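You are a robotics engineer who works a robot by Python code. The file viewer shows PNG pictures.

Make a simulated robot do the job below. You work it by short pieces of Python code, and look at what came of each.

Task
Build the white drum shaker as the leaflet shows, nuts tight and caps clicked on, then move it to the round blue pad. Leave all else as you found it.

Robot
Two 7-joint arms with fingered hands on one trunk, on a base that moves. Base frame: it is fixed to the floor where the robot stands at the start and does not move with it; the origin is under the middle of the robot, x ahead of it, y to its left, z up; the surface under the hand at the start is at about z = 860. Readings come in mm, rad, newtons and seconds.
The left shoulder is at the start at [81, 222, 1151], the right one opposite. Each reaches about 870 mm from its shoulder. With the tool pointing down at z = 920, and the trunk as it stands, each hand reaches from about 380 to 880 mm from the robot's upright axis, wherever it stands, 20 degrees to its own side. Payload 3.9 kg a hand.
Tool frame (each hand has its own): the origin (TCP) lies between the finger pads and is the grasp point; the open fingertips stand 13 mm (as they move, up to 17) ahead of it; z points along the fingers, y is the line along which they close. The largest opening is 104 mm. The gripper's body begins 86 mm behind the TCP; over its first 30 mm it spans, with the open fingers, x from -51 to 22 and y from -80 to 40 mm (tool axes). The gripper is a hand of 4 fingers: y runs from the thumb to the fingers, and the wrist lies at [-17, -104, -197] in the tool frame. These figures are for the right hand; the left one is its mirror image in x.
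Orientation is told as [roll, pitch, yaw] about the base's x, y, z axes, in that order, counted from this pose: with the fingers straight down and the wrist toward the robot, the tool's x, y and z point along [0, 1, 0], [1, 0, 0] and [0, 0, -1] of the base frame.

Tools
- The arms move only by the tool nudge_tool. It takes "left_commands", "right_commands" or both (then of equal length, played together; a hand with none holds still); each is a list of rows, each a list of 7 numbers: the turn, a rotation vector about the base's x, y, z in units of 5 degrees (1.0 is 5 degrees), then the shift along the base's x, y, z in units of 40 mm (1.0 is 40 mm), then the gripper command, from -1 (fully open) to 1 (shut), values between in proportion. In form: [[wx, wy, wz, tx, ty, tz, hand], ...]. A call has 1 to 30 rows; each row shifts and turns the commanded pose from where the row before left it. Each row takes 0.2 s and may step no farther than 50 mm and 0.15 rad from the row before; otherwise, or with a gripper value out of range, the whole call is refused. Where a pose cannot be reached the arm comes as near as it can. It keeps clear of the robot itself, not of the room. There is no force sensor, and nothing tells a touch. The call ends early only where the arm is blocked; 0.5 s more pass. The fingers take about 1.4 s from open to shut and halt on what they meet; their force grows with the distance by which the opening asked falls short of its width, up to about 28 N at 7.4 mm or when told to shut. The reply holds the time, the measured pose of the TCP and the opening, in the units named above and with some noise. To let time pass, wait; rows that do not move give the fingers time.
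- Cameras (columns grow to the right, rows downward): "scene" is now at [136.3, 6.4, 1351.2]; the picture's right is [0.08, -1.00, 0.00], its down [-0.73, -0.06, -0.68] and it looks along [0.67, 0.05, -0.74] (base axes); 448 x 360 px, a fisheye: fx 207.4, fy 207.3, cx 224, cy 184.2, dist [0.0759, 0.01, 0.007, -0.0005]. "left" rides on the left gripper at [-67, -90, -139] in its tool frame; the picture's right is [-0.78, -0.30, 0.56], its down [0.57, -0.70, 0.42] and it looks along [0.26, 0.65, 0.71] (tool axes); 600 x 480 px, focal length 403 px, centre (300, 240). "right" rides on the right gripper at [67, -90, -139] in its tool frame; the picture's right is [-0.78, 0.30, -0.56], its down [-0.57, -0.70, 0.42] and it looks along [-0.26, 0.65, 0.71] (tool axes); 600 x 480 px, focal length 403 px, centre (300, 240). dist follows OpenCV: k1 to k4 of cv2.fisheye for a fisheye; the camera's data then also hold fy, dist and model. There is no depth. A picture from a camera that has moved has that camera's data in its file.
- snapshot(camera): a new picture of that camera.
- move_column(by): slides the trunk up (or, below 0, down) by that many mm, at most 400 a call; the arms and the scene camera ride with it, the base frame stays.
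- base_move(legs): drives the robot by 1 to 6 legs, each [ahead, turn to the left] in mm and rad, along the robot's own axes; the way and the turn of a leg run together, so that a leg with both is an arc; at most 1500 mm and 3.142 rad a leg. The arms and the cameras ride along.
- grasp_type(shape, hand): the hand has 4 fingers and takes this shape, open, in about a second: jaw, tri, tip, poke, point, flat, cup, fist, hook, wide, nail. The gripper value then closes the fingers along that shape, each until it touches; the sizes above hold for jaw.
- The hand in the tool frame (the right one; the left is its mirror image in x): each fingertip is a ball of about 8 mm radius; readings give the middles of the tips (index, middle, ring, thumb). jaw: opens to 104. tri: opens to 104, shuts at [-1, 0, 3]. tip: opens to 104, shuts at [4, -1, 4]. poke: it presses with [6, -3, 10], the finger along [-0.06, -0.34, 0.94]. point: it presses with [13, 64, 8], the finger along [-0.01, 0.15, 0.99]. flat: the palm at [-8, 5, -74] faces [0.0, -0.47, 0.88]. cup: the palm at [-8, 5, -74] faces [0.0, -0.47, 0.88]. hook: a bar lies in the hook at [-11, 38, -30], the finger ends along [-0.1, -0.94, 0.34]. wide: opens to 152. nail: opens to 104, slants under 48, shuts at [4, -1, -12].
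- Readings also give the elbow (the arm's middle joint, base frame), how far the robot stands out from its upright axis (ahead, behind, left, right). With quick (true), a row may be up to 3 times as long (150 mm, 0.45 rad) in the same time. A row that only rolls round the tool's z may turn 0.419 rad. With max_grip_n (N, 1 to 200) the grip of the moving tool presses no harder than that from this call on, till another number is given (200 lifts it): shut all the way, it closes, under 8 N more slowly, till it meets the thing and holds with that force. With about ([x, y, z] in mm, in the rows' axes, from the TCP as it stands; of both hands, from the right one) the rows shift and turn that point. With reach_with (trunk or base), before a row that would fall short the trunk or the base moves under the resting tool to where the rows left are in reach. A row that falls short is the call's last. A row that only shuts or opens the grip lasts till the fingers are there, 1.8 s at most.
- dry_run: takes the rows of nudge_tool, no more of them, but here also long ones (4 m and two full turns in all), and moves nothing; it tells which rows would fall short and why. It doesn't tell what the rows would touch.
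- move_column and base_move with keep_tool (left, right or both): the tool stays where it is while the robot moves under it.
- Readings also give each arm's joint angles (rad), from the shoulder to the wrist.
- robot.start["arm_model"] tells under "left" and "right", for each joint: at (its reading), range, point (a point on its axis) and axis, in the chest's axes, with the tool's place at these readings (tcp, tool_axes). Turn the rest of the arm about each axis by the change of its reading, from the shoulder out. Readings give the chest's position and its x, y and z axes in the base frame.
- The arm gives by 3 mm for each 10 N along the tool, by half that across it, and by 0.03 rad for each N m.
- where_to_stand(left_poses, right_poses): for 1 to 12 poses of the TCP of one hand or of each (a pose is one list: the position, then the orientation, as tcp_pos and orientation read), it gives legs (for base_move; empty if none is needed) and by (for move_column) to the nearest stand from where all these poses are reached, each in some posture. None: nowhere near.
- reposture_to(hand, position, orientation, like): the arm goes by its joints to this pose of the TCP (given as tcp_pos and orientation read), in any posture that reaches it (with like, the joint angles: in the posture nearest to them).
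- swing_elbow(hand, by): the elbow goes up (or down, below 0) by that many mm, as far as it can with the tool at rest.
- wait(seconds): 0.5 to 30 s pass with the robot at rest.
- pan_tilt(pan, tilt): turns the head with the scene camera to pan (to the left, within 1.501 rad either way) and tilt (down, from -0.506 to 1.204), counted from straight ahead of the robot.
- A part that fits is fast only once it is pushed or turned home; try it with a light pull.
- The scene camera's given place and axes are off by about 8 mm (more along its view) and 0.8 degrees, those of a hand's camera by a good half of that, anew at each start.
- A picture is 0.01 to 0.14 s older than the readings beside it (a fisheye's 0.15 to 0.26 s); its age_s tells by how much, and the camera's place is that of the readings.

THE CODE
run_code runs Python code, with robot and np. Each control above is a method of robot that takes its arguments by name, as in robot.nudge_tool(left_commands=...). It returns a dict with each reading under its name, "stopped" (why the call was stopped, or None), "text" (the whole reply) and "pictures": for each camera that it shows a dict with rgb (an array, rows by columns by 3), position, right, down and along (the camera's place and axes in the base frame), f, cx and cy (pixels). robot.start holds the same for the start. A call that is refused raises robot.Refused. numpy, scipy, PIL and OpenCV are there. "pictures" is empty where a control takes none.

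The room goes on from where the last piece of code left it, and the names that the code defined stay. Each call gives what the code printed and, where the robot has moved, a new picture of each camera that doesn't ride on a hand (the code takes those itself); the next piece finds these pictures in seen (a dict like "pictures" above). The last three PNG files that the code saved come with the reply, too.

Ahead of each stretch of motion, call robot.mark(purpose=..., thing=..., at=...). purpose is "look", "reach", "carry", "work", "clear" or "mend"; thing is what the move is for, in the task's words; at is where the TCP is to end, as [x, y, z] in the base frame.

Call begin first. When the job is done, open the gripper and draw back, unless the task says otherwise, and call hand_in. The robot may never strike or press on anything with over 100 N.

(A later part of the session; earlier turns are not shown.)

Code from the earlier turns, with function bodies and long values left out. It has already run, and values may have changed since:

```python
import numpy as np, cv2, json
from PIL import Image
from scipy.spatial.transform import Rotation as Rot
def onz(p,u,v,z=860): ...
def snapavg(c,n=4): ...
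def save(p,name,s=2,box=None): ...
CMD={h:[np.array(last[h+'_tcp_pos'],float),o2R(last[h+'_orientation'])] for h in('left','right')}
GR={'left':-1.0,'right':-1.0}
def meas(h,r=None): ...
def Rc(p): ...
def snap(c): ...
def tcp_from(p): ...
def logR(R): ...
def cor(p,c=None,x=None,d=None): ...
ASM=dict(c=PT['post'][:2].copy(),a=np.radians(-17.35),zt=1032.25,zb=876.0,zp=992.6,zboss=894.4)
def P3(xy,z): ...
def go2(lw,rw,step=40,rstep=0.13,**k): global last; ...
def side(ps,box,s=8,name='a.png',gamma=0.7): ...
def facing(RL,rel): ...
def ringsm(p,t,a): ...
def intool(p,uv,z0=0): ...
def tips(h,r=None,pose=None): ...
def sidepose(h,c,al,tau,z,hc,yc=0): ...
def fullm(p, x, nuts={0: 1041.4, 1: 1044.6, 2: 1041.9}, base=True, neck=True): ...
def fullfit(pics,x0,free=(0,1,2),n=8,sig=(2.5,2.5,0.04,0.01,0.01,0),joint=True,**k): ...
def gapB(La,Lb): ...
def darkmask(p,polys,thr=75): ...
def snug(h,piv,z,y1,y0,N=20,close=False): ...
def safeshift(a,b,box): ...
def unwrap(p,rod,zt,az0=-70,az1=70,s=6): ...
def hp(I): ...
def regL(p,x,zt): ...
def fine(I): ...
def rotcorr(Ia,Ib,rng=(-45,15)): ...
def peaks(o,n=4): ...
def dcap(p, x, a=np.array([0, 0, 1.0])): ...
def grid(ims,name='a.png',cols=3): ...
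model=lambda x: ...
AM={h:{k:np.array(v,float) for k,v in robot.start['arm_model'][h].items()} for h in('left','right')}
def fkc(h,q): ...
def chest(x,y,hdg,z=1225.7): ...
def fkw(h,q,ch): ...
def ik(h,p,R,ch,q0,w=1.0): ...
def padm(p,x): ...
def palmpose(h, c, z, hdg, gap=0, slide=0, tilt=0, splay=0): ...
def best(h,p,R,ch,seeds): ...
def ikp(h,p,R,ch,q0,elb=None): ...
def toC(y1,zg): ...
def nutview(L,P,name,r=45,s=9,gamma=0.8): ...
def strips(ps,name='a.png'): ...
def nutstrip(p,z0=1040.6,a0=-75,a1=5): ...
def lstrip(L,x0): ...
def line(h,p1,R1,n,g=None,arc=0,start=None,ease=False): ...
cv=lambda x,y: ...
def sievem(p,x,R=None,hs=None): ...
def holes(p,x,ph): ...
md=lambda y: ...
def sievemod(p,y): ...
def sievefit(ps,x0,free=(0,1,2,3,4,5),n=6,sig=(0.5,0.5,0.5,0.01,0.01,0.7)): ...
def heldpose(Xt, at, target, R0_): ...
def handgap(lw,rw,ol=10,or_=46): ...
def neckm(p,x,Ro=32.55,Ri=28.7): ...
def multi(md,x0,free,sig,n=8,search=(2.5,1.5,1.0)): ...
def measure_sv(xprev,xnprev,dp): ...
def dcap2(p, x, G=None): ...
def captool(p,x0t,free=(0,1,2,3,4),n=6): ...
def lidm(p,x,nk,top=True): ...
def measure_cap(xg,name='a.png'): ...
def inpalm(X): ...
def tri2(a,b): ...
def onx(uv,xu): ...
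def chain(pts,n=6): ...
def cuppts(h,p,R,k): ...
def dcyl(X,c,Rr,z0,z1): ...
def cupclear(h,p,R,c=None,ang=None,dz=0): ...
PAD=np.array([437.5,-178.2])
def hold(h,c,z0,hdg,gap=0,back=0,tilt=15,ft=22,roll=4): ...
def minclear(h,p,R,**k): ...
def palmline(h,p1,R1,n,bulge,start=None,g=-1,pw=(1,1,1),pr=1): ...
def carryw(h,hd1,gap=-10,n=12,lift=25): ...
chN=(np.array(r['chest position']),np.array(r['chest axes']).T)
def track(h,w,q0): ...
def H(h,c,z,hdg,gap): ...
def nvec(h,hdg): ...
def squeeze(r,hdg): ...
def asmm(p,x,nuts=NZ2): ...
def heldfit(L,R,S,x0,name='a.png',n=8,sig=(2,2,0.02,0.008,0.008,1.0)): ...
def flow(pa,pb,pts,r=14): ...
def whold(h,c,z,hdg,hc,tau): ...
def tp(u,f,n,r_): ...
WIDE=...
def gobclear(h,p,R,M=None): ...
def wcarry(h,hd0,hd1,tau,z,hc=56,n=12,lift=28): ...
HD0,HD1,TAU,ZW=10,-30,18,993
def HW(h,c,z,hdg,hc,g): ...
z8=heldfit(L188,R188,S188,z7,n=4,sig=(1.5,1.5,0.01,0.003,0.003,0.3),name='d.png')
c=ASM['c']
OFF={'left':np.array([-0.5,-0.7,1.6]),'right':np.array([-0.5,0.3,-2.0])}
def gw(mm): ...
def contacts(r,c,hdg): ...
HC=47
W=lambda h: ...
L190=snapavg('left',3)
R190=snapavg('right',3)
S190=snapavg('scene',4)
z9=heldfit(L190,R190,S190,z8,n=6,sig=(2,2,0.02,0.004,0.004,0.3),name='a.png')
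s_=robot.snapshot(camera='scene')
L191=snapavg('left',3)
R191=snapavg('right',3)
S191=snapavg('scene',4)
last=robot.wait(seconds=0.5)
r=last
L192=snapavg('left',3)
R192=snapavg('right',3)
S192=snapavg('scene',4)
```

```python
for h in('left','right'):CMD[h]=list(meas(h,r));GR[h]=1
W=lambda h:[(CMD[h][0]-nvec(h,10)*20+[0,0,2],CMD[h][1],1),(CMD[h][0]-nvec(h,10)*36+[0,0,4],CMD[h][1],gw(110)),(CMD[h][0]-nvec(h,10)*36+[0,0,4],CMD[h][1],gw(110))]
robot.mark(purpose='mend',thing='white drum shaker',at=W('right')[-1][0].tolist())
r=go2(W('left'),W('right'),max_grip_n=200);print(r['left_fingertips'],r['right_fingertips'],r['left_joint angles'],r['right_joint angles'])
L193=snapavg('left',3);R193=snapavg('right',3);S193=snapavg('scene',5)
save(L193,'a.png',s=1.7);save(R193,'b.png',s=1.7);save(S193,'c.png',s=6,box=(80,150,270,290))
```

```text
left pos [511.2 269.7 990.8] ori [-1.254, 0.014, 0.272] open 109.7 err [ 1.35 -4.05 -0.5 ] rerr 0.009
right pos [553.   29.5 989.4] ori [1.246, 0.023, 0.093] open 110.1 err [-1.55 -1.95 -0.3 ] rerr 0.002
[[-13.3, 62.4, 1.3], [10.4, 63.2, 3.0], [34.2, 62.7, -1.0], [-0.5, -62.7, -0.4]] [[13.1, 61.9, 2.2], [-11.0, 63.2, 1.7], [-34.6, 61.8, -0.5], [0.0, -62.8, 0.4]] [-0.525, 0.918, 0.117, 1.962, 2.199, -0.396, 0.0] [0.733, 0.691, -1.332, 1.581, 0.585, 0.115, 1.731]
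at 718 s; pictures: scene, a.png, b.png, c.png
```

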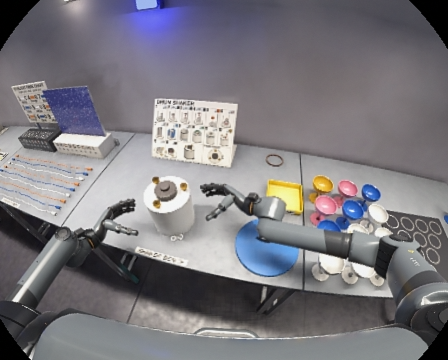

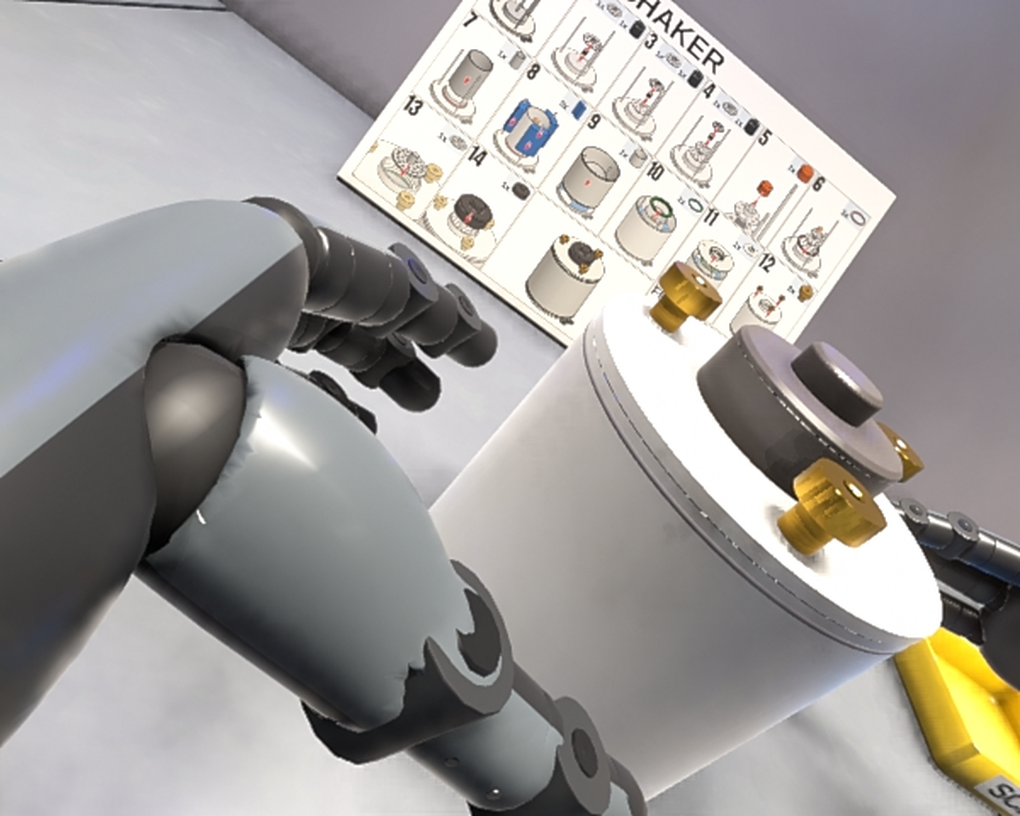

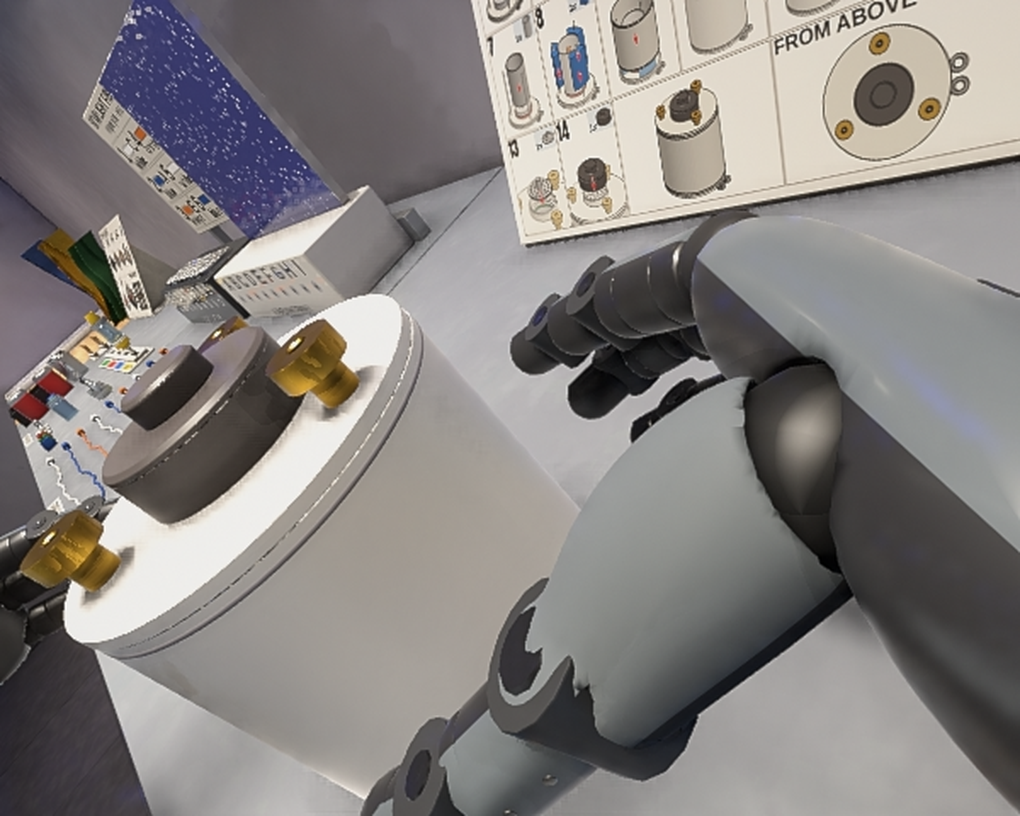

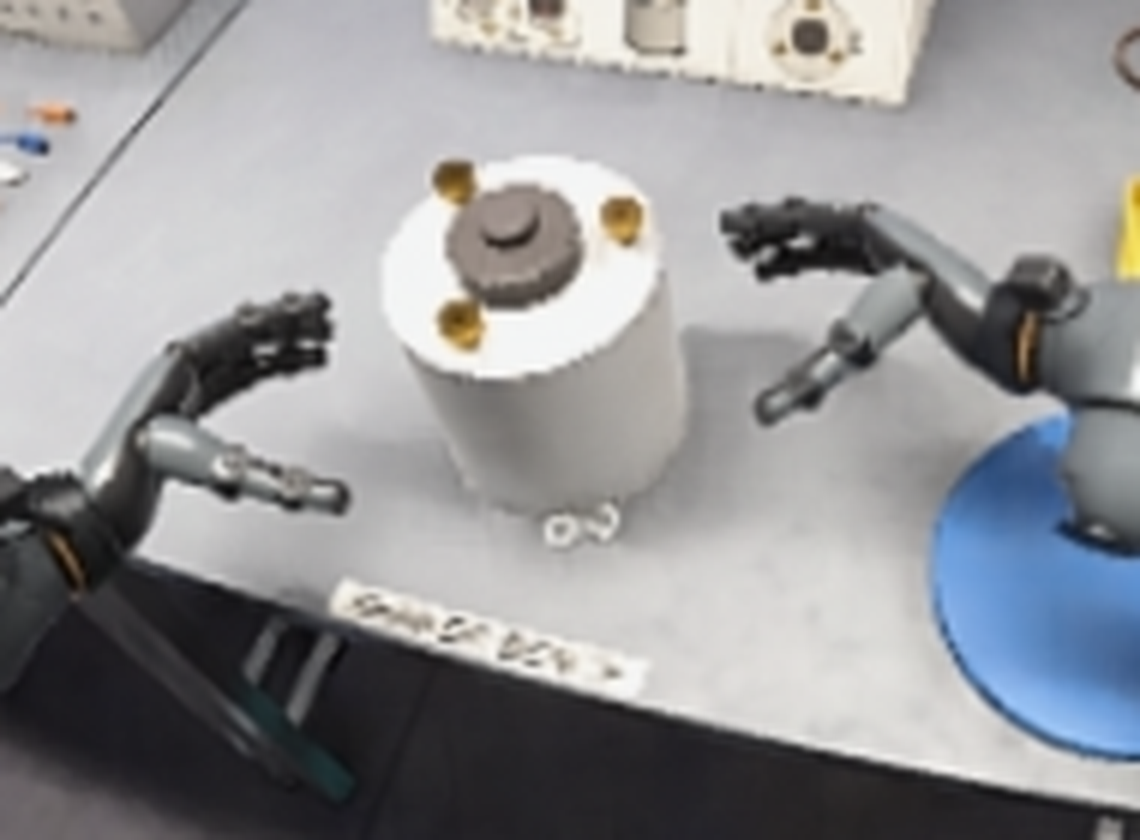

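```python
q=cor(S193);pts=np.array([onz(q,80+x/6,150+y/6,1041.4) for x,y in[(622,215),(455,178),(461,321)]]);cc=pts.mean(0)[:2];an=[np.degrees(np.arctan2(*(p[:2]-cc)[::-1])) for p in pts];print(cc,an)
for p in(L193,R193):p.pop('dp',None)
z10=heldfit(L193,R193,S193,np.r_[cc,np.radians(an[0]),0,0,0],n=6,sig=(2,2,0.02,0.002,0.002,0.3),name='a.png')
ASM['c']=z10[:2].copy();ASM['a']=z10[2];c=ASM['c']
for h,p in(('left',L193),('right',R193)):
    t,Q=tcp_from(p);t2=t+Rc(p)@p['dp'][:3];pm,Rm=meas(h,r);print(h,t,t2,pm);CMD[h]=[(t2+pm)/2,Rot.from_matrix(np.array([Q,Rm])).mean().as_matrix()];OFF[h]=np.zeros(3)
for hd0,hd1,tau,z in((-15,-55,5,980),(-20,-60,5,980),(-25,-65,5,980),(0,-60,5,980)):
    print(hd0,hd1,tau,z,gobclear('right',*whold('right',PAD,z+7,hd1,52,tau)))
    for h in('left','right'):
        w=wcarry(h,hd0,hd1,tau,z,hc=45);w=line(h,*w[0][:2],6)+w[1:-1];Q_=track(h,w,r[h+'_joint angles']);P=fkw(h,Q_[-1],chN)[2];rng=AM[h]['range']
        print('  ',h,'q6',Q_[5::2,5].round(2),'start',Q_[6].round(2),'end',Q_[-1].round(2),'margin %.2f'%np.minimum(Q_-rng[:,0],rng[:,1]-Q_).min(),'wrist',P[5].round(),'elbow',P[3].round())
```

```text
[581.56 159.12] [np.float64(-80.35005288274665), np.float64(39.56161150437341), np.float64(159.66702822194694)]
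[(31792, [582.472, 159.019, -1.408, 0.001, -0.004, 0.002]), (31788, [582.47, 159.038, -1.408, 0.001, -0.004, 0.003]), (31785, [582.477, 159.047, -1.408, 0.001, -0.004, 0.005])]
  joint n 1416 inl 1023 [[0.7, 0.5, -0.1, 0.2, 1.3, 0.5], [-0.7, 0.2, 0.6, 0.0, -1.0, 0.0], [0.2, -0.3, 0.4, -0.0, 1.0, -0.1]]
foot [581.7  158.23] dz 0.9 tilt deg [0.08 0.04] ang -80.68643101904647 at grip [ 581.89  158.32 1008.4 ]
left axis point in palm [ 63.5 119.1 149.4]
right axis point in palm [ 67.2 118.3 148.7]
left [509.87 269.05 991.59] [509.48 268.32 991.71] [511.2 269.7 990.8]
right [554.01  28.29 989.9 ] [553.92  29.23 989.86] [553.   29.5 989.4]
-15 -55 5 980 {'thumb': 62, 'index': 45, 'middle': 29, 'ring': 23, 'palm': 12, 'wrist': 46}
   left q6 [-1.42 -1.17 -1.17 -1.16 -1.16 -1.17 -1.19 -1.22] start [ 0.23  0.68 -0.04  1.12  2.24 -1.22 -0.19] end [ 0.6   0.23 -0.53  1.05  2.03 -1.25 -0.14] margin 0.58 wrist [576.  46. 987.] elbow [ 300.  228. 1109.]
   right q6 [ 0.03 -0.07 -0.1  -0.09 -0.06 -0.02  0.04  0.09] start [ 0.19  0.01 -0.78  1.36  0.28  0.02  1.37] end [-0.76  0.05 -0.38  2.08  0.06  0.14  1.33] margin 0.37 wrist [ 179. -232.  987.] elbow [-145. -172. 1099.]
-20 -60 5 980 {'thumb': 73, 'index': 48, 'middle': 32, 'ring': 27, 'palm': 21, 'wrist': 62}
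   left q6 [-1.67 -1.68 -1.7  -1.7  -1.68 -1.66 -1.62 -1.58] start [ 0.86  0.6  -0.84  0.03  2.86 -1.65 -0.58] end [ 1.12 -0.03 -1.2   0.03  2.86 -1.56 -0.55] margin 0.00 wrist [605.  29. 980.] elbow [ 348.  102. 1203.]
   right q6 [-0.01 -0.08 -0.1  -0.08 -0.04  0.01  0.06  0.11] start [ 0.07 -0.12 -0.69  1.37  0.15  0.    1.32] end [-0.81 -0.1  -0.39  2.07 -0.02  0.16  1.29] margin 0.27 wrist [ 176. -209.  987.] elbow [-141. -129. 1107.]
-25 -65 5 980 {'thumb': 84, 'index': 51, 'middle': 36, 'ring': 32, 'palm': 31, 'wrist': 78}
   left q6 [-1.73 -1.74 -1.76 -1.76 -1.74 -1.72 -1.68 -1.64] start [ 0.88  0.57  0.65  0.03  1.32 -1.71 -0.56] end [ 1.14 -0.17  1.46  0.22  0.17 -1.71 -0.53] margin 0.00 wrist [611.  20. 989.] elbow [ 354.  117. 1203.]
   right q6 [-0.01 -0.07 -0.07 -0.04  0.01  0.06  0.11  0.15] start [-0.04 -0.26 -0.62  1.37  0.03  0.01  1.26] end [-0.87 -0.23 -0.41  2.05 -0.09  0.2   1.25] margin 0.14 wrist [ 174. -186.  987.] elbow [-132.  -88. 1119.]
0 -60 5 980 {'thumb': 73, 'index': 48, 'middle': 32, 'ring': 27, 'palm': 21, 'wrist': 62}
   left q6 [-1.02 -0.8  -0.88 -0.96 -1.03 -1.11 -1.21 -1.32] start [-0.04  0.69  0.    1.46  2.27 -0.85 -0.15] end [ 0.72  0.18 -0.55  0.86  2.07 -1.35 -0.21] margin 0.55 wrist [595.  33. 987.] elbow [ 321.  203. 1130.]
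   right q6 [ 0.34  0.17 -0.01 -0.07 -0.07 -0.03  0.04  0.1 ] start [ 0.63  0.3  -1.2   1.24  0.65  0.26  1.59] end [-0.81 -0.08 -0.4   2.08  0.05  0.15  1.23] margin 0.31 wrist [ 176. -209.  987.] elbow [-142. -132. 1107.]
at 718 s; pictures: a.png
```

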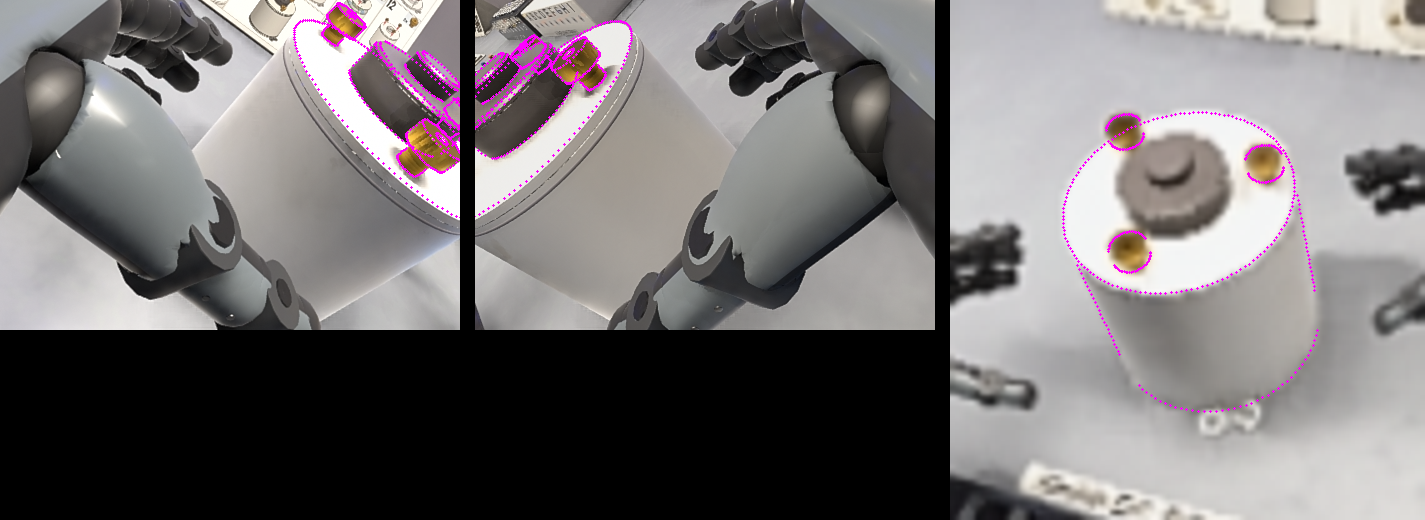

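```python
HD0,HD1,TAU,ZW=0,-57,5,982;G0=gw(116)
print(gobclear('right',*whold('right',PAD,ZW+7,HD1,51,TAU)))
def approach(h):
    p1,R1,_=HW(h,c,ZW,HD0,84,G0);w=line(h,p1,R1,6,G0);n=nvec(h,HD0)
    w=[(a[0]-n*12*np.sin(np.pi*(i+1)/6),a[1],a[2]) for i,a in enumerate(w)]
    return w+[HW(h,c,ZW,HD0,hc,G0) for hc in(74,66)]
def tipclear(h,w):
    s=1 if h=='right' else -1;return [round(min((dcyl(a[0]+(A[:,:3]*[s,1,1])@a[1].T,c,80,862,1020)-A[:,3]).min() for A in WIDE.values())) for a in w]
for h in('left','right'):print(tipclear(h,approach(h)))
def carry(h,n=10,hc=40):
    return [HW(h,c,ZW,HD0,hc,G0),HW(h,c,ZW+24,HD0,hc,G0)]+[HW(h,c+(PAD-c)*s,ZW+24,HD0+(HD1-HD0)*s,hc,G0) for s in np.linspace(0,1,n+1)[1:]]+[HW(h,PAD,ZW+6,HD1,hc,G0),HW(h,PAD,ZW+6,HD1,62,-1),HW(h,PAD,ZW+90,HD1,70,-1)]
print(go2(approach('left')+carry('left'),approach('right')+carry('right'),dry=True,step=150,rstep=0.4))
```

```text
{'thumb': 68, 'index': 48, 'middle': 32, 'ring': 25, 'palm': 16, 'wrist': 53}
[36, 34, 32, 27, 22, 18, 10, 5]
[38, 38, 36, 31, 25, 18, 10, 5]
every row is in reach
left fingertips at the last pose, as now bent (base frame): [[528.0, -193.0, 1084.0], [530.0, -193.0, 1060.0], [534.0, -190.0, 1037.0], [462.0, -87.0, 1072.0]]
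right fingertips at the last pose, as now bent (base frame): [[414.0, -267.0, 1085.0], [414.0, -269.0, 1061.0], [409.0, -271.0, 1038.0], [345.0, -164.0, 1073.0]]
at 718 s; pictures: scene
```

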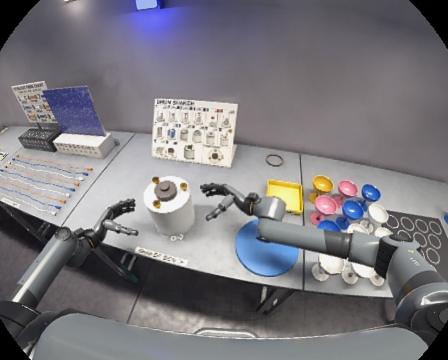

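```python
robot.mark(purpose='reach',thing='white drum shaker',at=whold('right',c,ZW,HD0,51,TAU)[0].tolist())
r=go2(approach('left'),approach('right'),rstep=0.14,max_grip_n=200);contacts(r,c,HD0);print(r['left_joint angles'],r['right_joint angles'])
L194=snapavg('left',3);R194=snapavg('right',3);S194=snapavg('scene',4)
z11=heldfit(L194,R194,S194,z10,n=3,sig=(1,1,0.01,0.002,0.002,0.3),name='a.png')
for h,p in(('left',L194),('right',R194)):
    t,Q=tcp_from(p);t2=t+Rc(p)@p['dp'][:3]-P3(z11[:2]-c,0);print(h,t2-CMD[h][0],meas(h,r)[0]-CMD[h][0],logR(Q@CMD[h][1].T)*100)
save(S194,'c.png',s=6,box=(80,140,270,280))
```

```text
left pos [581.7 225.6 981.6] ori [-1.486, 0.0, -0.004] open 116.4 err [ 0.    1.37 -0.4 ] rerr 0.005
right pos [583.5  91.5 981.2] ori [1.483, 0.0, -0.003] open 118.0 err [ 1.8  -0.73 -0.8 ] rerr 0.003
left open 116.4 gives 1.4 side 0.0 dz -0.4 rot [-0.2  0.  -0.4] 
   radius [93.6 95.4 97.4 96. ] angle [-44. -44. -42.  43.] z [995. 971. 947. 981.] 
   [[-13.2, 65.2, -1.1], [10.7, 66.1, -0.8], [35.4, 65.4, -2.1], [0.7, -65.8, -2.2]]
right open 118.0 gives 0.7 side 1.8 dz -0.8 rot [-0.1  0.  -0.3] 
   radius [93.7 96.8 99.5 93.5] angle [ 45.  45.  43. -44.] z [994. 971. 946. 982.] 
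   [[13.3, 64.8, -0.2], [-10.7, 66.8, -0.5], [-35.1, 65.8, -3.0], [0.6, -66.2, -1.3]]
[-0.037, 0.705, 0.038, 1.426, 2.288, -0.909, -0.15] [0.62, 0.363, -1.201, 1.292, 0.644, 0.26, 1.616]
[(28855, [583.6, 159.725, -1.414, -0.002, -0.001, -0.67]), (28845, [583.598, 159.709, -1.414, -0.002, -0.001, -0.67]), (28835, [583.612, 159.684, -1.414, -0.002, -0.001, -0.671])]
  joint n 1181 inl 855 [[0.9, 0.6, 0.5, 1.9, 1.8, 3.2], [-0.8, 0.3, 0.5, -2.5, 0.7, 1.5], [-0.2, -0.2, 0.5, -0.6, 0.1, 0.5]]
foot [583.01 159.3 ] dz -0.2 tilt deg [-0.12 -0.08] ang -81.39972930729999 at grip [ 582.7   159.09 1007.29]
left axis point in palm [ 39.4  60.4 122. ]
right axis point in palm [ 39.6  59.5 123. ]
left [-1.01 -1.67 -0.6 ] [ 0.    1.37 -0.4 ] [-0.07  0.12 -0.45]
right [-0.13  0.69 -0.56] [ 1.8  -0.73 -0.8 ] [-0.34  0.01 -0.21]
at 720 s; pictures: scene, a.png, c.png
```

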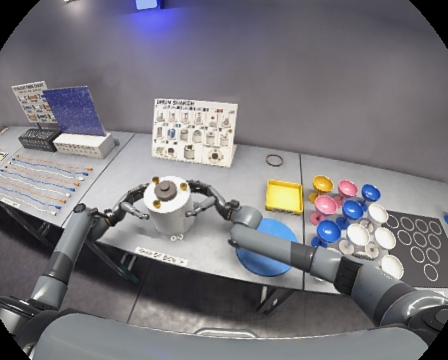

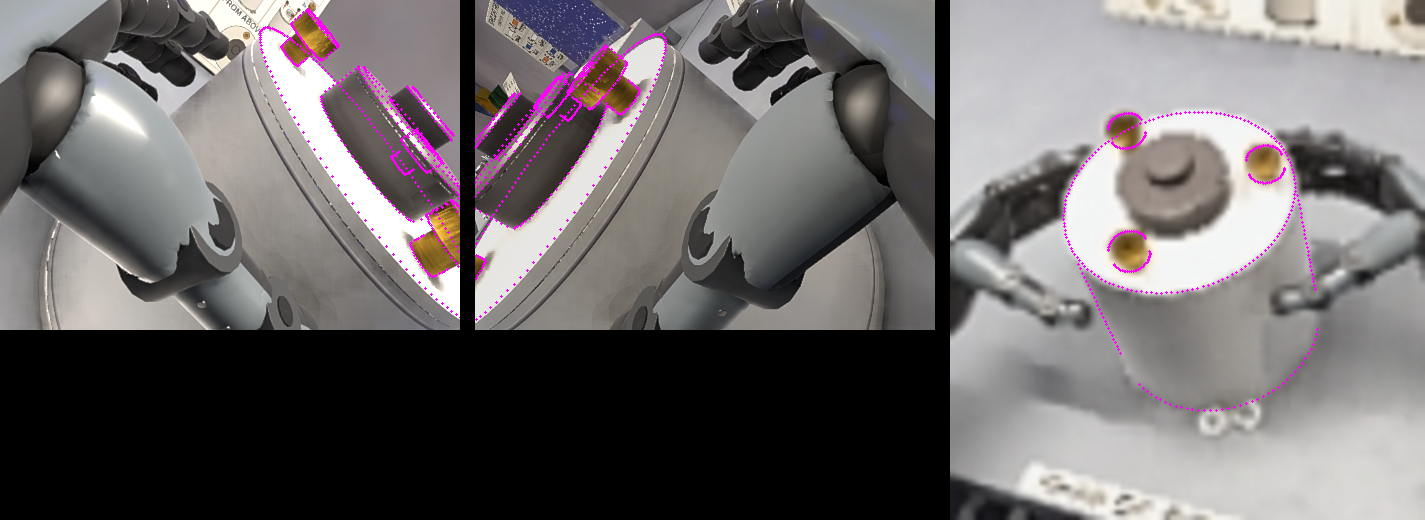

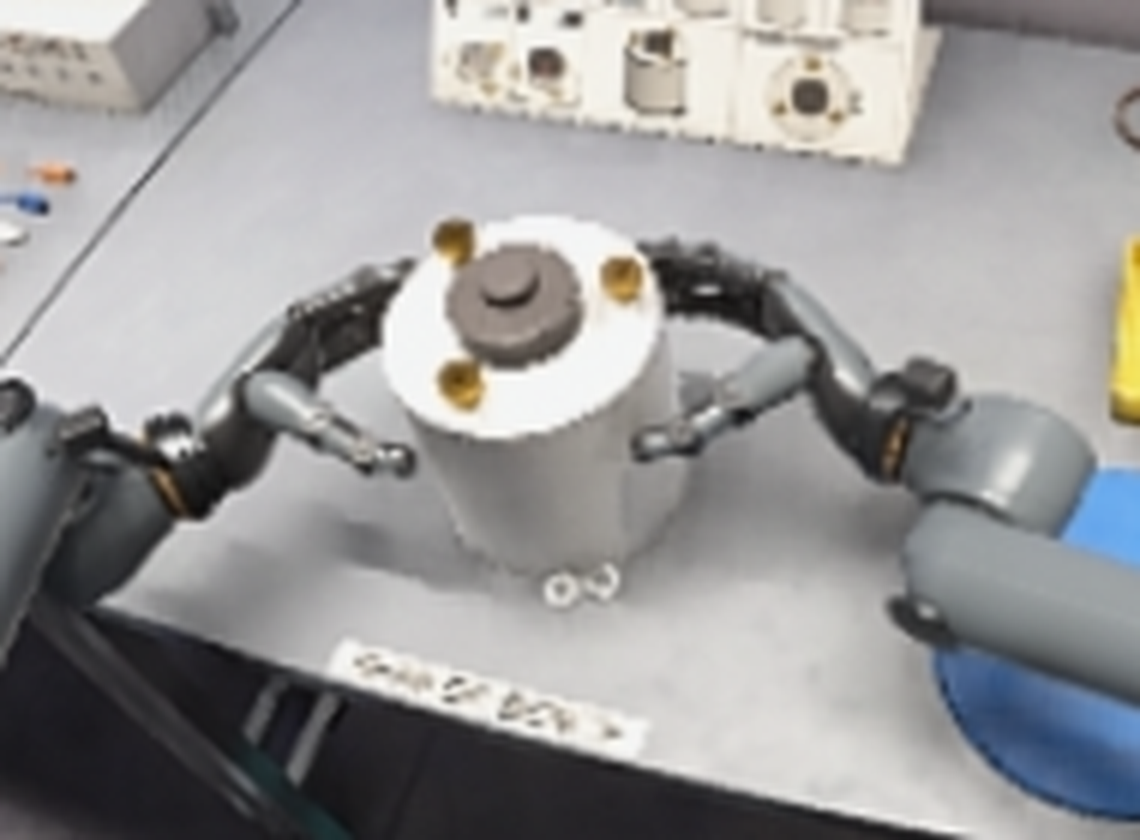

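```python
c=ASM['c']=np.array([582.2,158.6])
W=lambda h:[HW(h,c,ZW,HD0,hc,G0) for hc in(60,56,53,50)]
r=go2(W('left'),W('right'),max_grip_n=200);contacts(r,c,HD0)
```

```text
left pos [584.  213.2 980.1] ori [-1.483, 0.005, 0.001] open 116.9 err [ 1.8  4.6 -1.9] rerr 0.005
right pos [584.8 105.6 979.6] ori [1.481, 0.006, -0.002] open 117.4 err [ 2.6 -3.  -2.4] rerr 0.007
left open 116.9 gives 4.6 side 1.8 dz -1.9 rot [0.1 0.5 0.1] 
   radius [88.9 88.4 89.9 85.9] angle [-51. -51. -48.  49.] z [992. 969. 945. 980.] 
   [[-12.3, 67.4, -2.2], [10.8, 67.4, 0.5], [35.4, 65.4, -2.1], [0.2, -66.4, -2.0]]
right open 117.4 gives 3.0 side 2.6 dz -2.4 rot [-0.3  0.6 -0.2] 
   radius [86.6 88.2 90.3 84.1] angle [ 52.  52.  49. -50.] z [992. 969. 945. 979.] 
   [[12.8, 65.7, -1.1], [-10.7, 66.8, -0.5], [-35.1, 65.8, -3.0], [-1.6, -66.7, -1.5]]
at 722 s; pictures: scene
```

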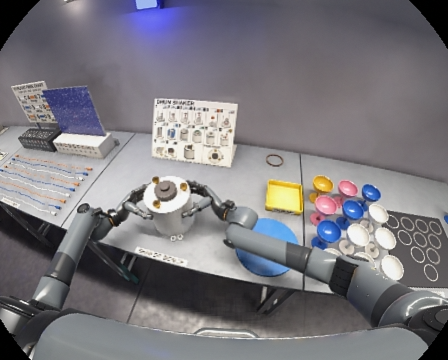

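```python
HC=43.5
W=lambda h:[HW(h,c,ZW,HD0,hc,G0) for hc in(48,46,44.5,HC)]
r=go2(W('left'),W('right'),max_grip_n=200);contacts(r,c,HD0)
L195=snapavg('left',3);R195=snapavg('right',3);S195=snapavg('scene',4)
z12=heldfit(L195,R195,S195,z11,n=4,sig=(1.5,1.5,0.01,0.003,0.003,0.3),name='a.png');contacts(r,z12[:2],HD0)
```

```text
left pos [585.3 212.1 978.7] ori [-1.476, 0.005, 0.032] open 118.2 err [ 3.1 10.  -3.3] rerr 0.033
right pos [585.6 103.9 978.9] ori [1.478, 0.009, -0.033] open 114.5 err [  3.4 -11.2  -3.1] rerr 0.035
left open 118.2 gives 10.0 side 3.1 dz -3.3 rot [0.7 0.5 3.2] 
   radius [92.1 93.3 94.2 82.8] angle [-51. -52. -48.  50.] z [991. 968. 943. 979.] 
   [[-12.9, 69.0, -2.9], [10.3, 70.1, -1.3], [35.6, 67.5, -3.8], [0.2, -66.4, -2.0]]
right open 114.5 gives 11.2 side 3.4 dz -3.1 rot [-0.5  0.9 -3.3] 
   radius [89.5 91.3 92.4 79.9] angle [ 51.  50.  48. -48.] z [991. 967. 943. 979.] 
   [[12.8, 65.7, -1.1], [-11.1, 67.2, -0.2], [-35.4, 65.4, -2.1], [-0.1, -62.5, -1.1]]
[(18789, [583.1, 161.148, -1.452, 0.013, -0.0, -0.231]), (18085, [581.362, 159.952, -1.39, 0.009, 0.013, -1.273]), (18068, [581.133, 160.907, -1.426, 0.015, -0.001, -0.121])]
  joint n 808 inl 575 [[1.1, -0.0, 0.8, 2.1, 1.3, 0.7], [-0.8, -0.2, 0.4, 0.3, 0.0, 1.8], [-0.4, 1.1, 0.4, -3.6, -0.7, -1.2]]
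foot [582.83 160.88] dz 0.8 tilt deg [ 0.91 -0.03] ang -83.37049361272433 at grip [ 585.13  160.81 1008.32]
left axis point in palm [ 43.1  51.3 110.3]
right axis point in palm [ 42.2  52.1 117.2]
left open 118.2 gives 10.0 side 3.1 dz -3.3 rot [0.7 0.5 3.2] 
   radius [90.2 91.4 92.2 81.9] angle [-52. -52. -49.  51.] z [991. 968. 943. 979.] 
   [[-12.9, 69.0, -2.9], [10.3, 70.1, -1.3], [35.6, 67.5, -3.8], [0.2, -66.4, -2.0]]
right open 114.5 gives 11.2 side 3.4 dz -3.1 rot [-0.5  0.9 -3.3] 
   radius [90.5 92.3 93.5 81.9] angle [ 49.  49.  46. -47.] z [991. 967. 943. 979.] 
   [[12.8, 65.7, -1.1], [-11.1, 67.2, -0.2], [-35.4, 65.4, -2.1], [-0.1, -62.5, -1.1]]
at 727 s; pictures: scene, a.png
```

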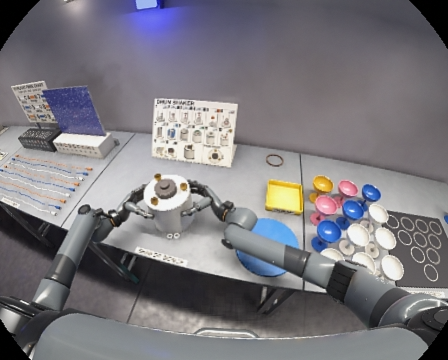

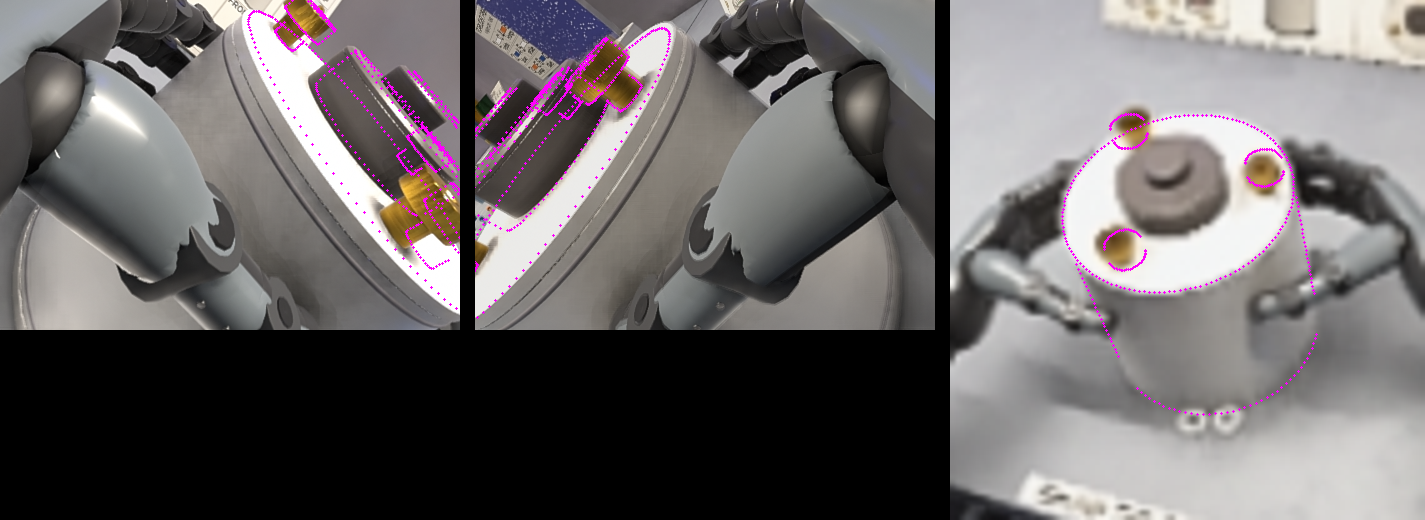

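```python
import inspect
L196=snap('left');R196=snap('right');S196=snap('scene')
Image.fromarray(np.vstack([np.hstack([L195['rgb'],R195['rgb']]),np.hstack([L196['rgb'],R196['rgb']])])).save('a.png')
Image.fromarray(S196['rgb']).resize((1344,1080),Image.BICUBIC).save('b.png')
print(last['text'])
print(z12)
```

```text
time_s: 725.7
left_tcp_pos: [585.3, 212.1, 978.7]
left_orientation: [-1.476, 0.005, 0.032]
left_opening: 118.2
left_shape: wide
left_fingertips: [[-12.9, 69.0, -2.9], [10.3, 70.1, -1.3], [35.6, 67.5, -3.8], [0.2, -66.4, -2.0]]
left_joint angles: [-0.058, 0.691, 0.019, 1.484, 2.26, -0.826, -0.129]
left_elbow: [145.1, 404.5, 1100.9]
right_tcp_pos: [585.6, 103.9, 978.9]
right_orientation: [1.478, 0.009, -0.033]
right_opening: 114.5
right_shape: wide
right_fingertips: [[12.8, 65.7, -1.1], [-11.1, 67.2, -0.2], [-35.4, 65.4, -2.1], [-0.1, -62.5, -1.1]]
right_joint angles: [0.585, 0.305, -1.148, 1.274, 0.637, 0.211, 1.566]
right_elbow: [207.5, -287.2, 1098.7]
left joints allow a turn about the tool's z of: [1.047, -2.618]
right joints allow a turn about the tool's z of: [2.094, -0.698]
trunk travel left (down, up): [-779.0, 161.0]
robot x, y, heading: [3.6, 16.1, -0.152]
stands out: [652.0, 244.0, 507.0, 341.0]
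chest position: [1.2, 14.3, 1326.3]
chest axes: [[0.9889, -0.1489, -0.0007], [0.1489, 0.9889, 0.0], [0.0007, -0.0001, 1.0]]
head pan, tilt: [0.077, 0.829]
[582.83 160.88  -1.46   0.02  -0.     0.84]
at 730 s; pictures: a.png, b.png
```

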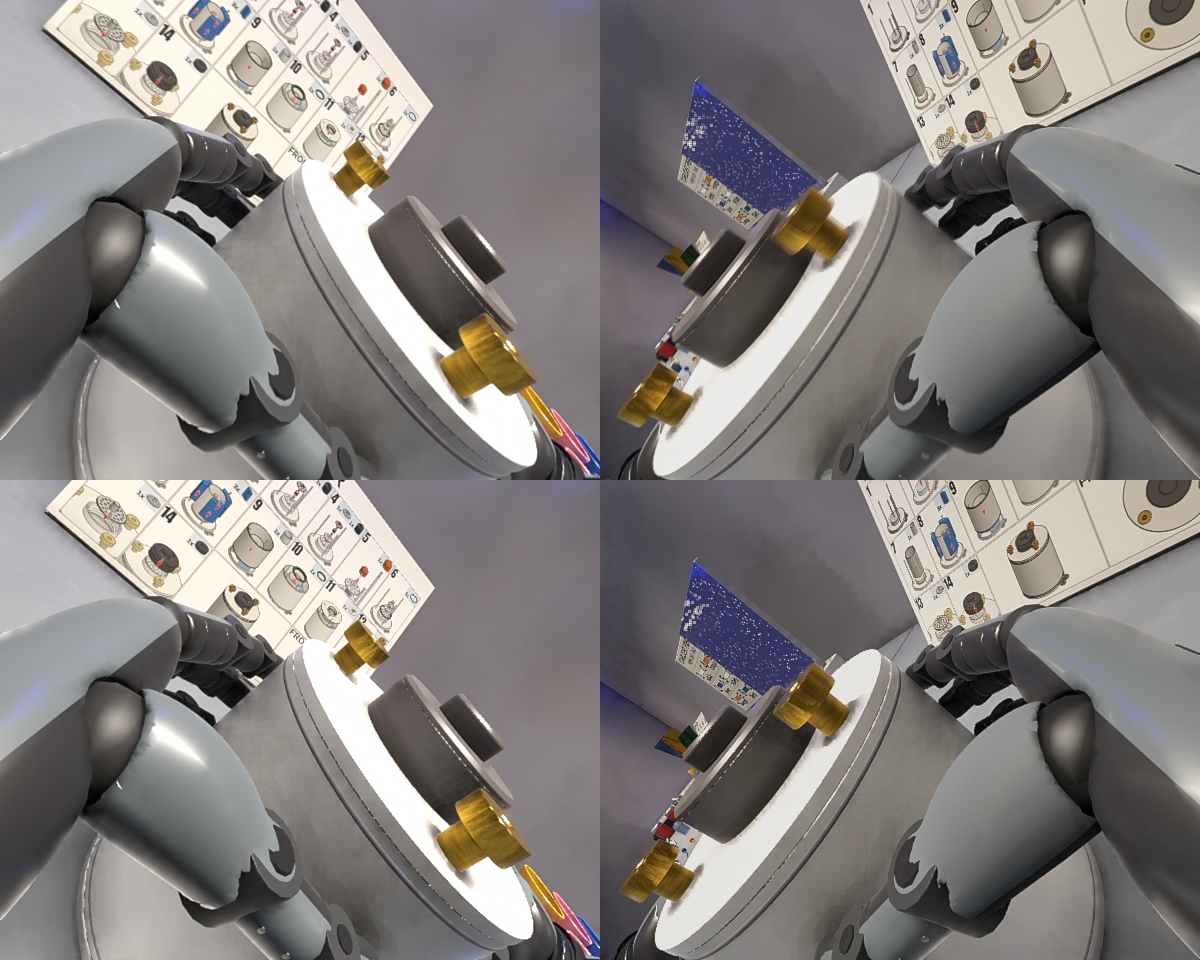

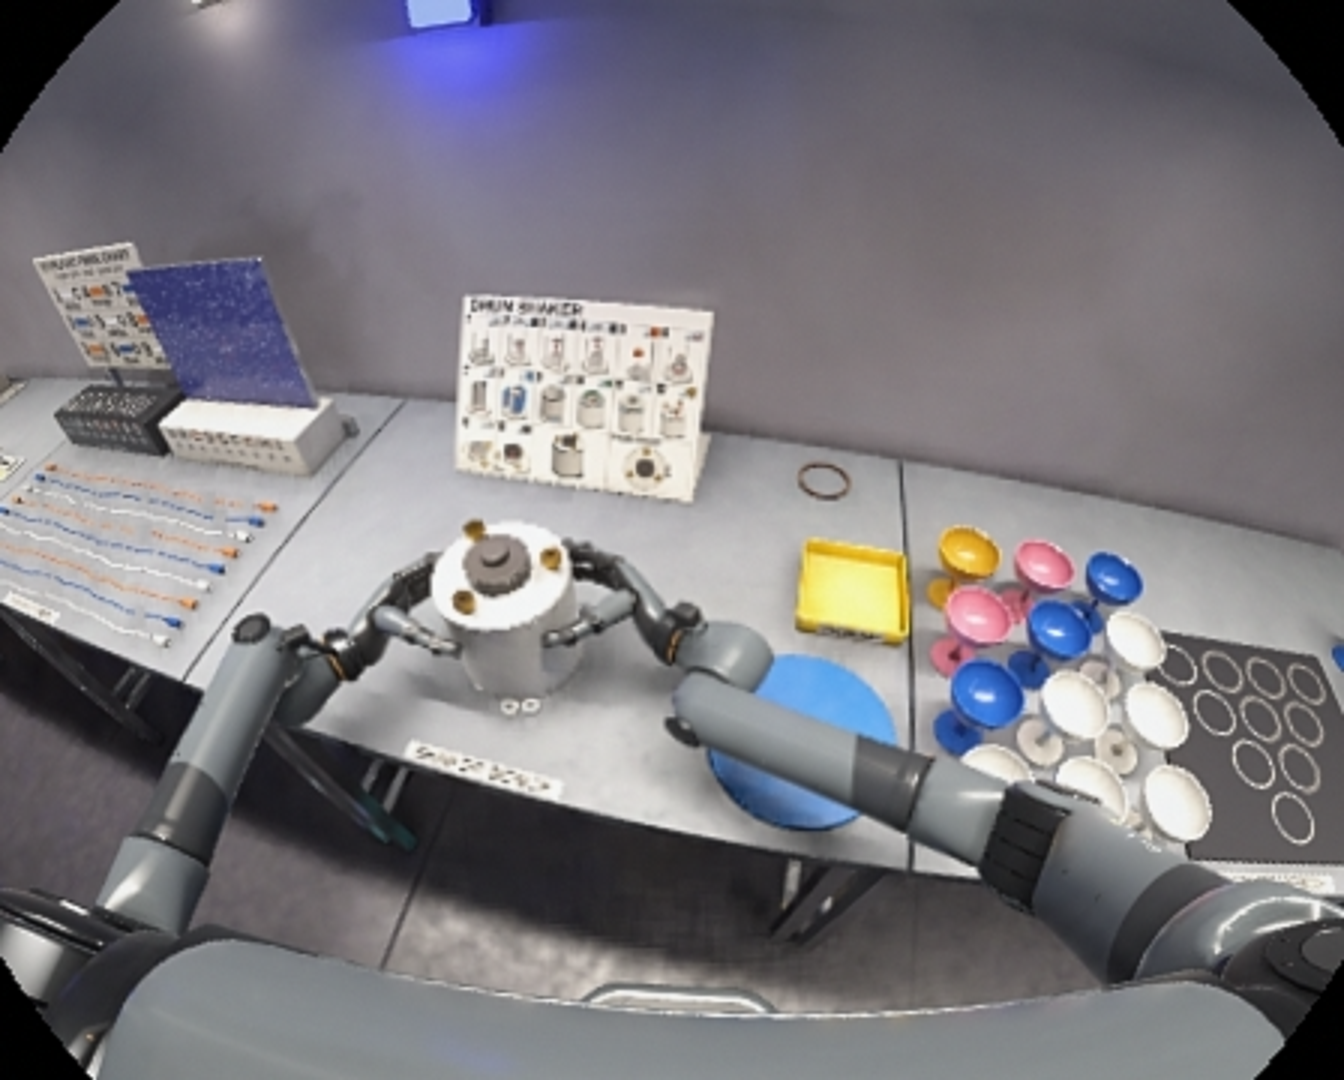

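```python
r=robot.snapshot(camera='left');print(r['text'])
L197=snap('left');R197=snap('right');S197=snap('scene')
for p in (L195,L196,L197,R195,R196,R197):
    t,Q=tcp_from(p);print(p['cam'],t.round(1),(logR(Q@CMD[p['cam']][1].T)*100).round(2))
Image.fromarray(np.vstack([np.hstack([L196['rgb'],R196['rgb']]),np.hstack([L197['rgb'],R197['rgb']])])).save('a.png')
```

```text
taken
left [584.4 212.6 977.4] [0.88 0.71 3.44]
left [585.4 212.2 980. ] [0.92 0.69 4.01]
left [585.6 211.9 980.1] [0.78 0.72 3.95]
right [587.  103.2 978.8] [-0.63  0.74 -3.18]
right [588.2 102.9 978. ] [-0.77  0.88 -4.23]
right [589.  104.5 977.7] [-1.09  0.88 -4.03]
at 734 s; pictures: a.png
```

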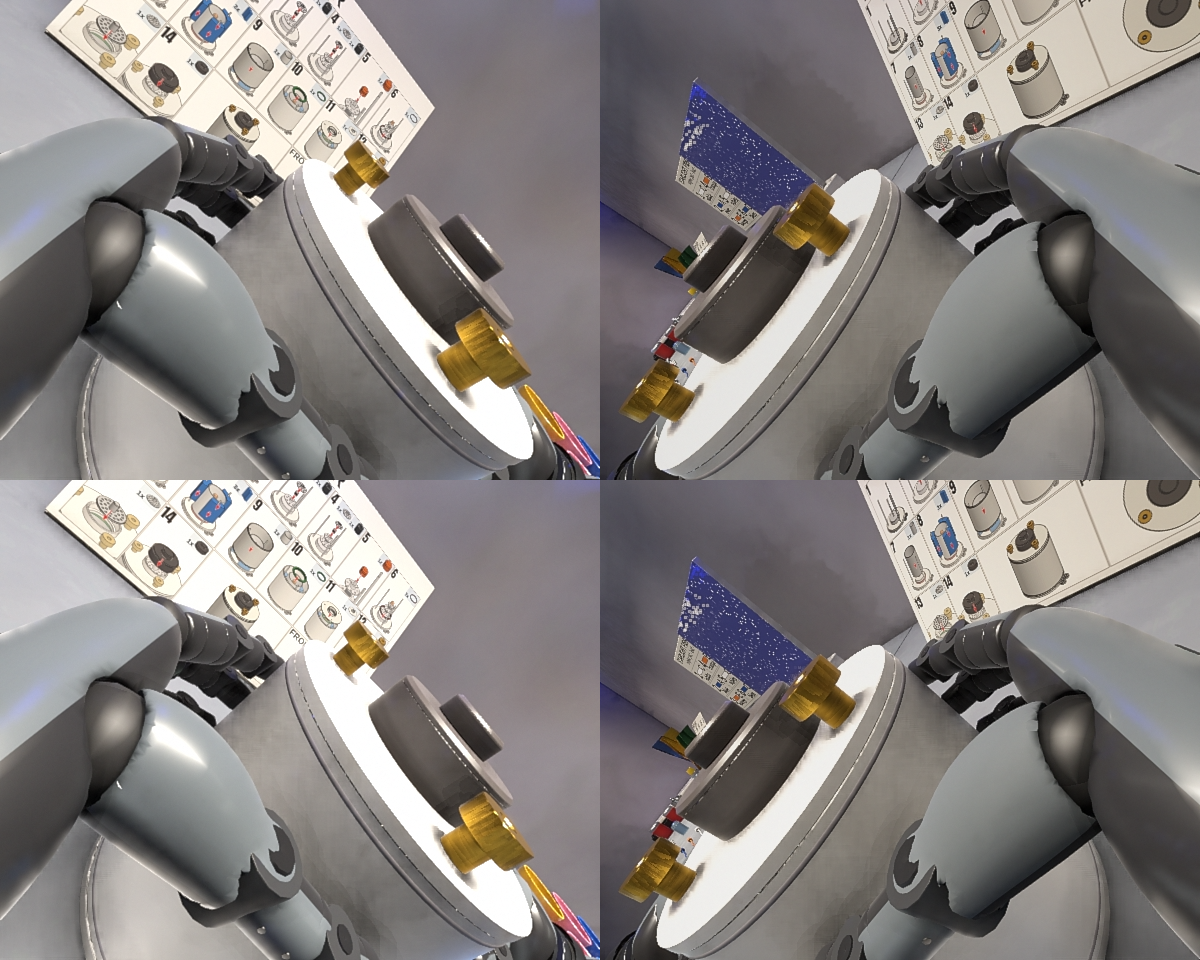

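```python
c=np.array([582.2,158.6])
robot.mark(purpose='carry',thing='white drum shaker',at=[582,115,ZW+15])
r=go2([HW('left',c,ZW+15,HD0,HC,G0)],[HW('right',c,ZW+15,HD0,HC,G0)],step=3)
L198=snap('left');R198=snap('right');S198=snap('scene')
contacts(r,c,HD0)
Image.fromarray(np.vstack([np.hstack([L197['rgb'],R197['rgb']]),np.hstack([L198['rgb'],R198['rgb']])])).save('a.png')
side([S197,S198],(120,160,220,250),s=6,name='b.png',gamma=1)
```

```text
left pos [585.  213.6 994.3] ori [-1.478, 0.011, 0.043] open 122.6 err [ 2.8 11.5 -2.7] rerr 0.045
right pos [588.9 105.  993.7] ori [1.471, 0.008, -0.044] open 119.5 err [  6.7 -10.1  -3.3] rerr 0.046
left open 122.6 gives 11.5 side 2.8 dz -2.7 rot [0.5 1.1 4.3] 
   radius [93.4 94.  95.2 83.5] angle [-50. -51. -47.  50.] z [1007.  982.  958.  995.] 
   [[-12.9, 69.0, -2.9], [11.2, 70.1, -0.6], [35.6, 67.5, -3.8], [0.2, -66.4, -2.0]]
right open 119.5 gives 10.1 side 6.7 dz -3.3 rot [-1.2  0.8 -4.4] 
   radius [95.7 95.9 96.9 79. ] angle [ 53.  52.  49. -49.] z [1006.  982.  958.  995.] 
   [[12.6, 69.5, -2.6], [-10.9, 69.1, -1.4], [-35.5, 66.9, -3.8], [0.5, -65.9, -1.7]]
at 736 s; pictures: scene, a.png, b.png
```

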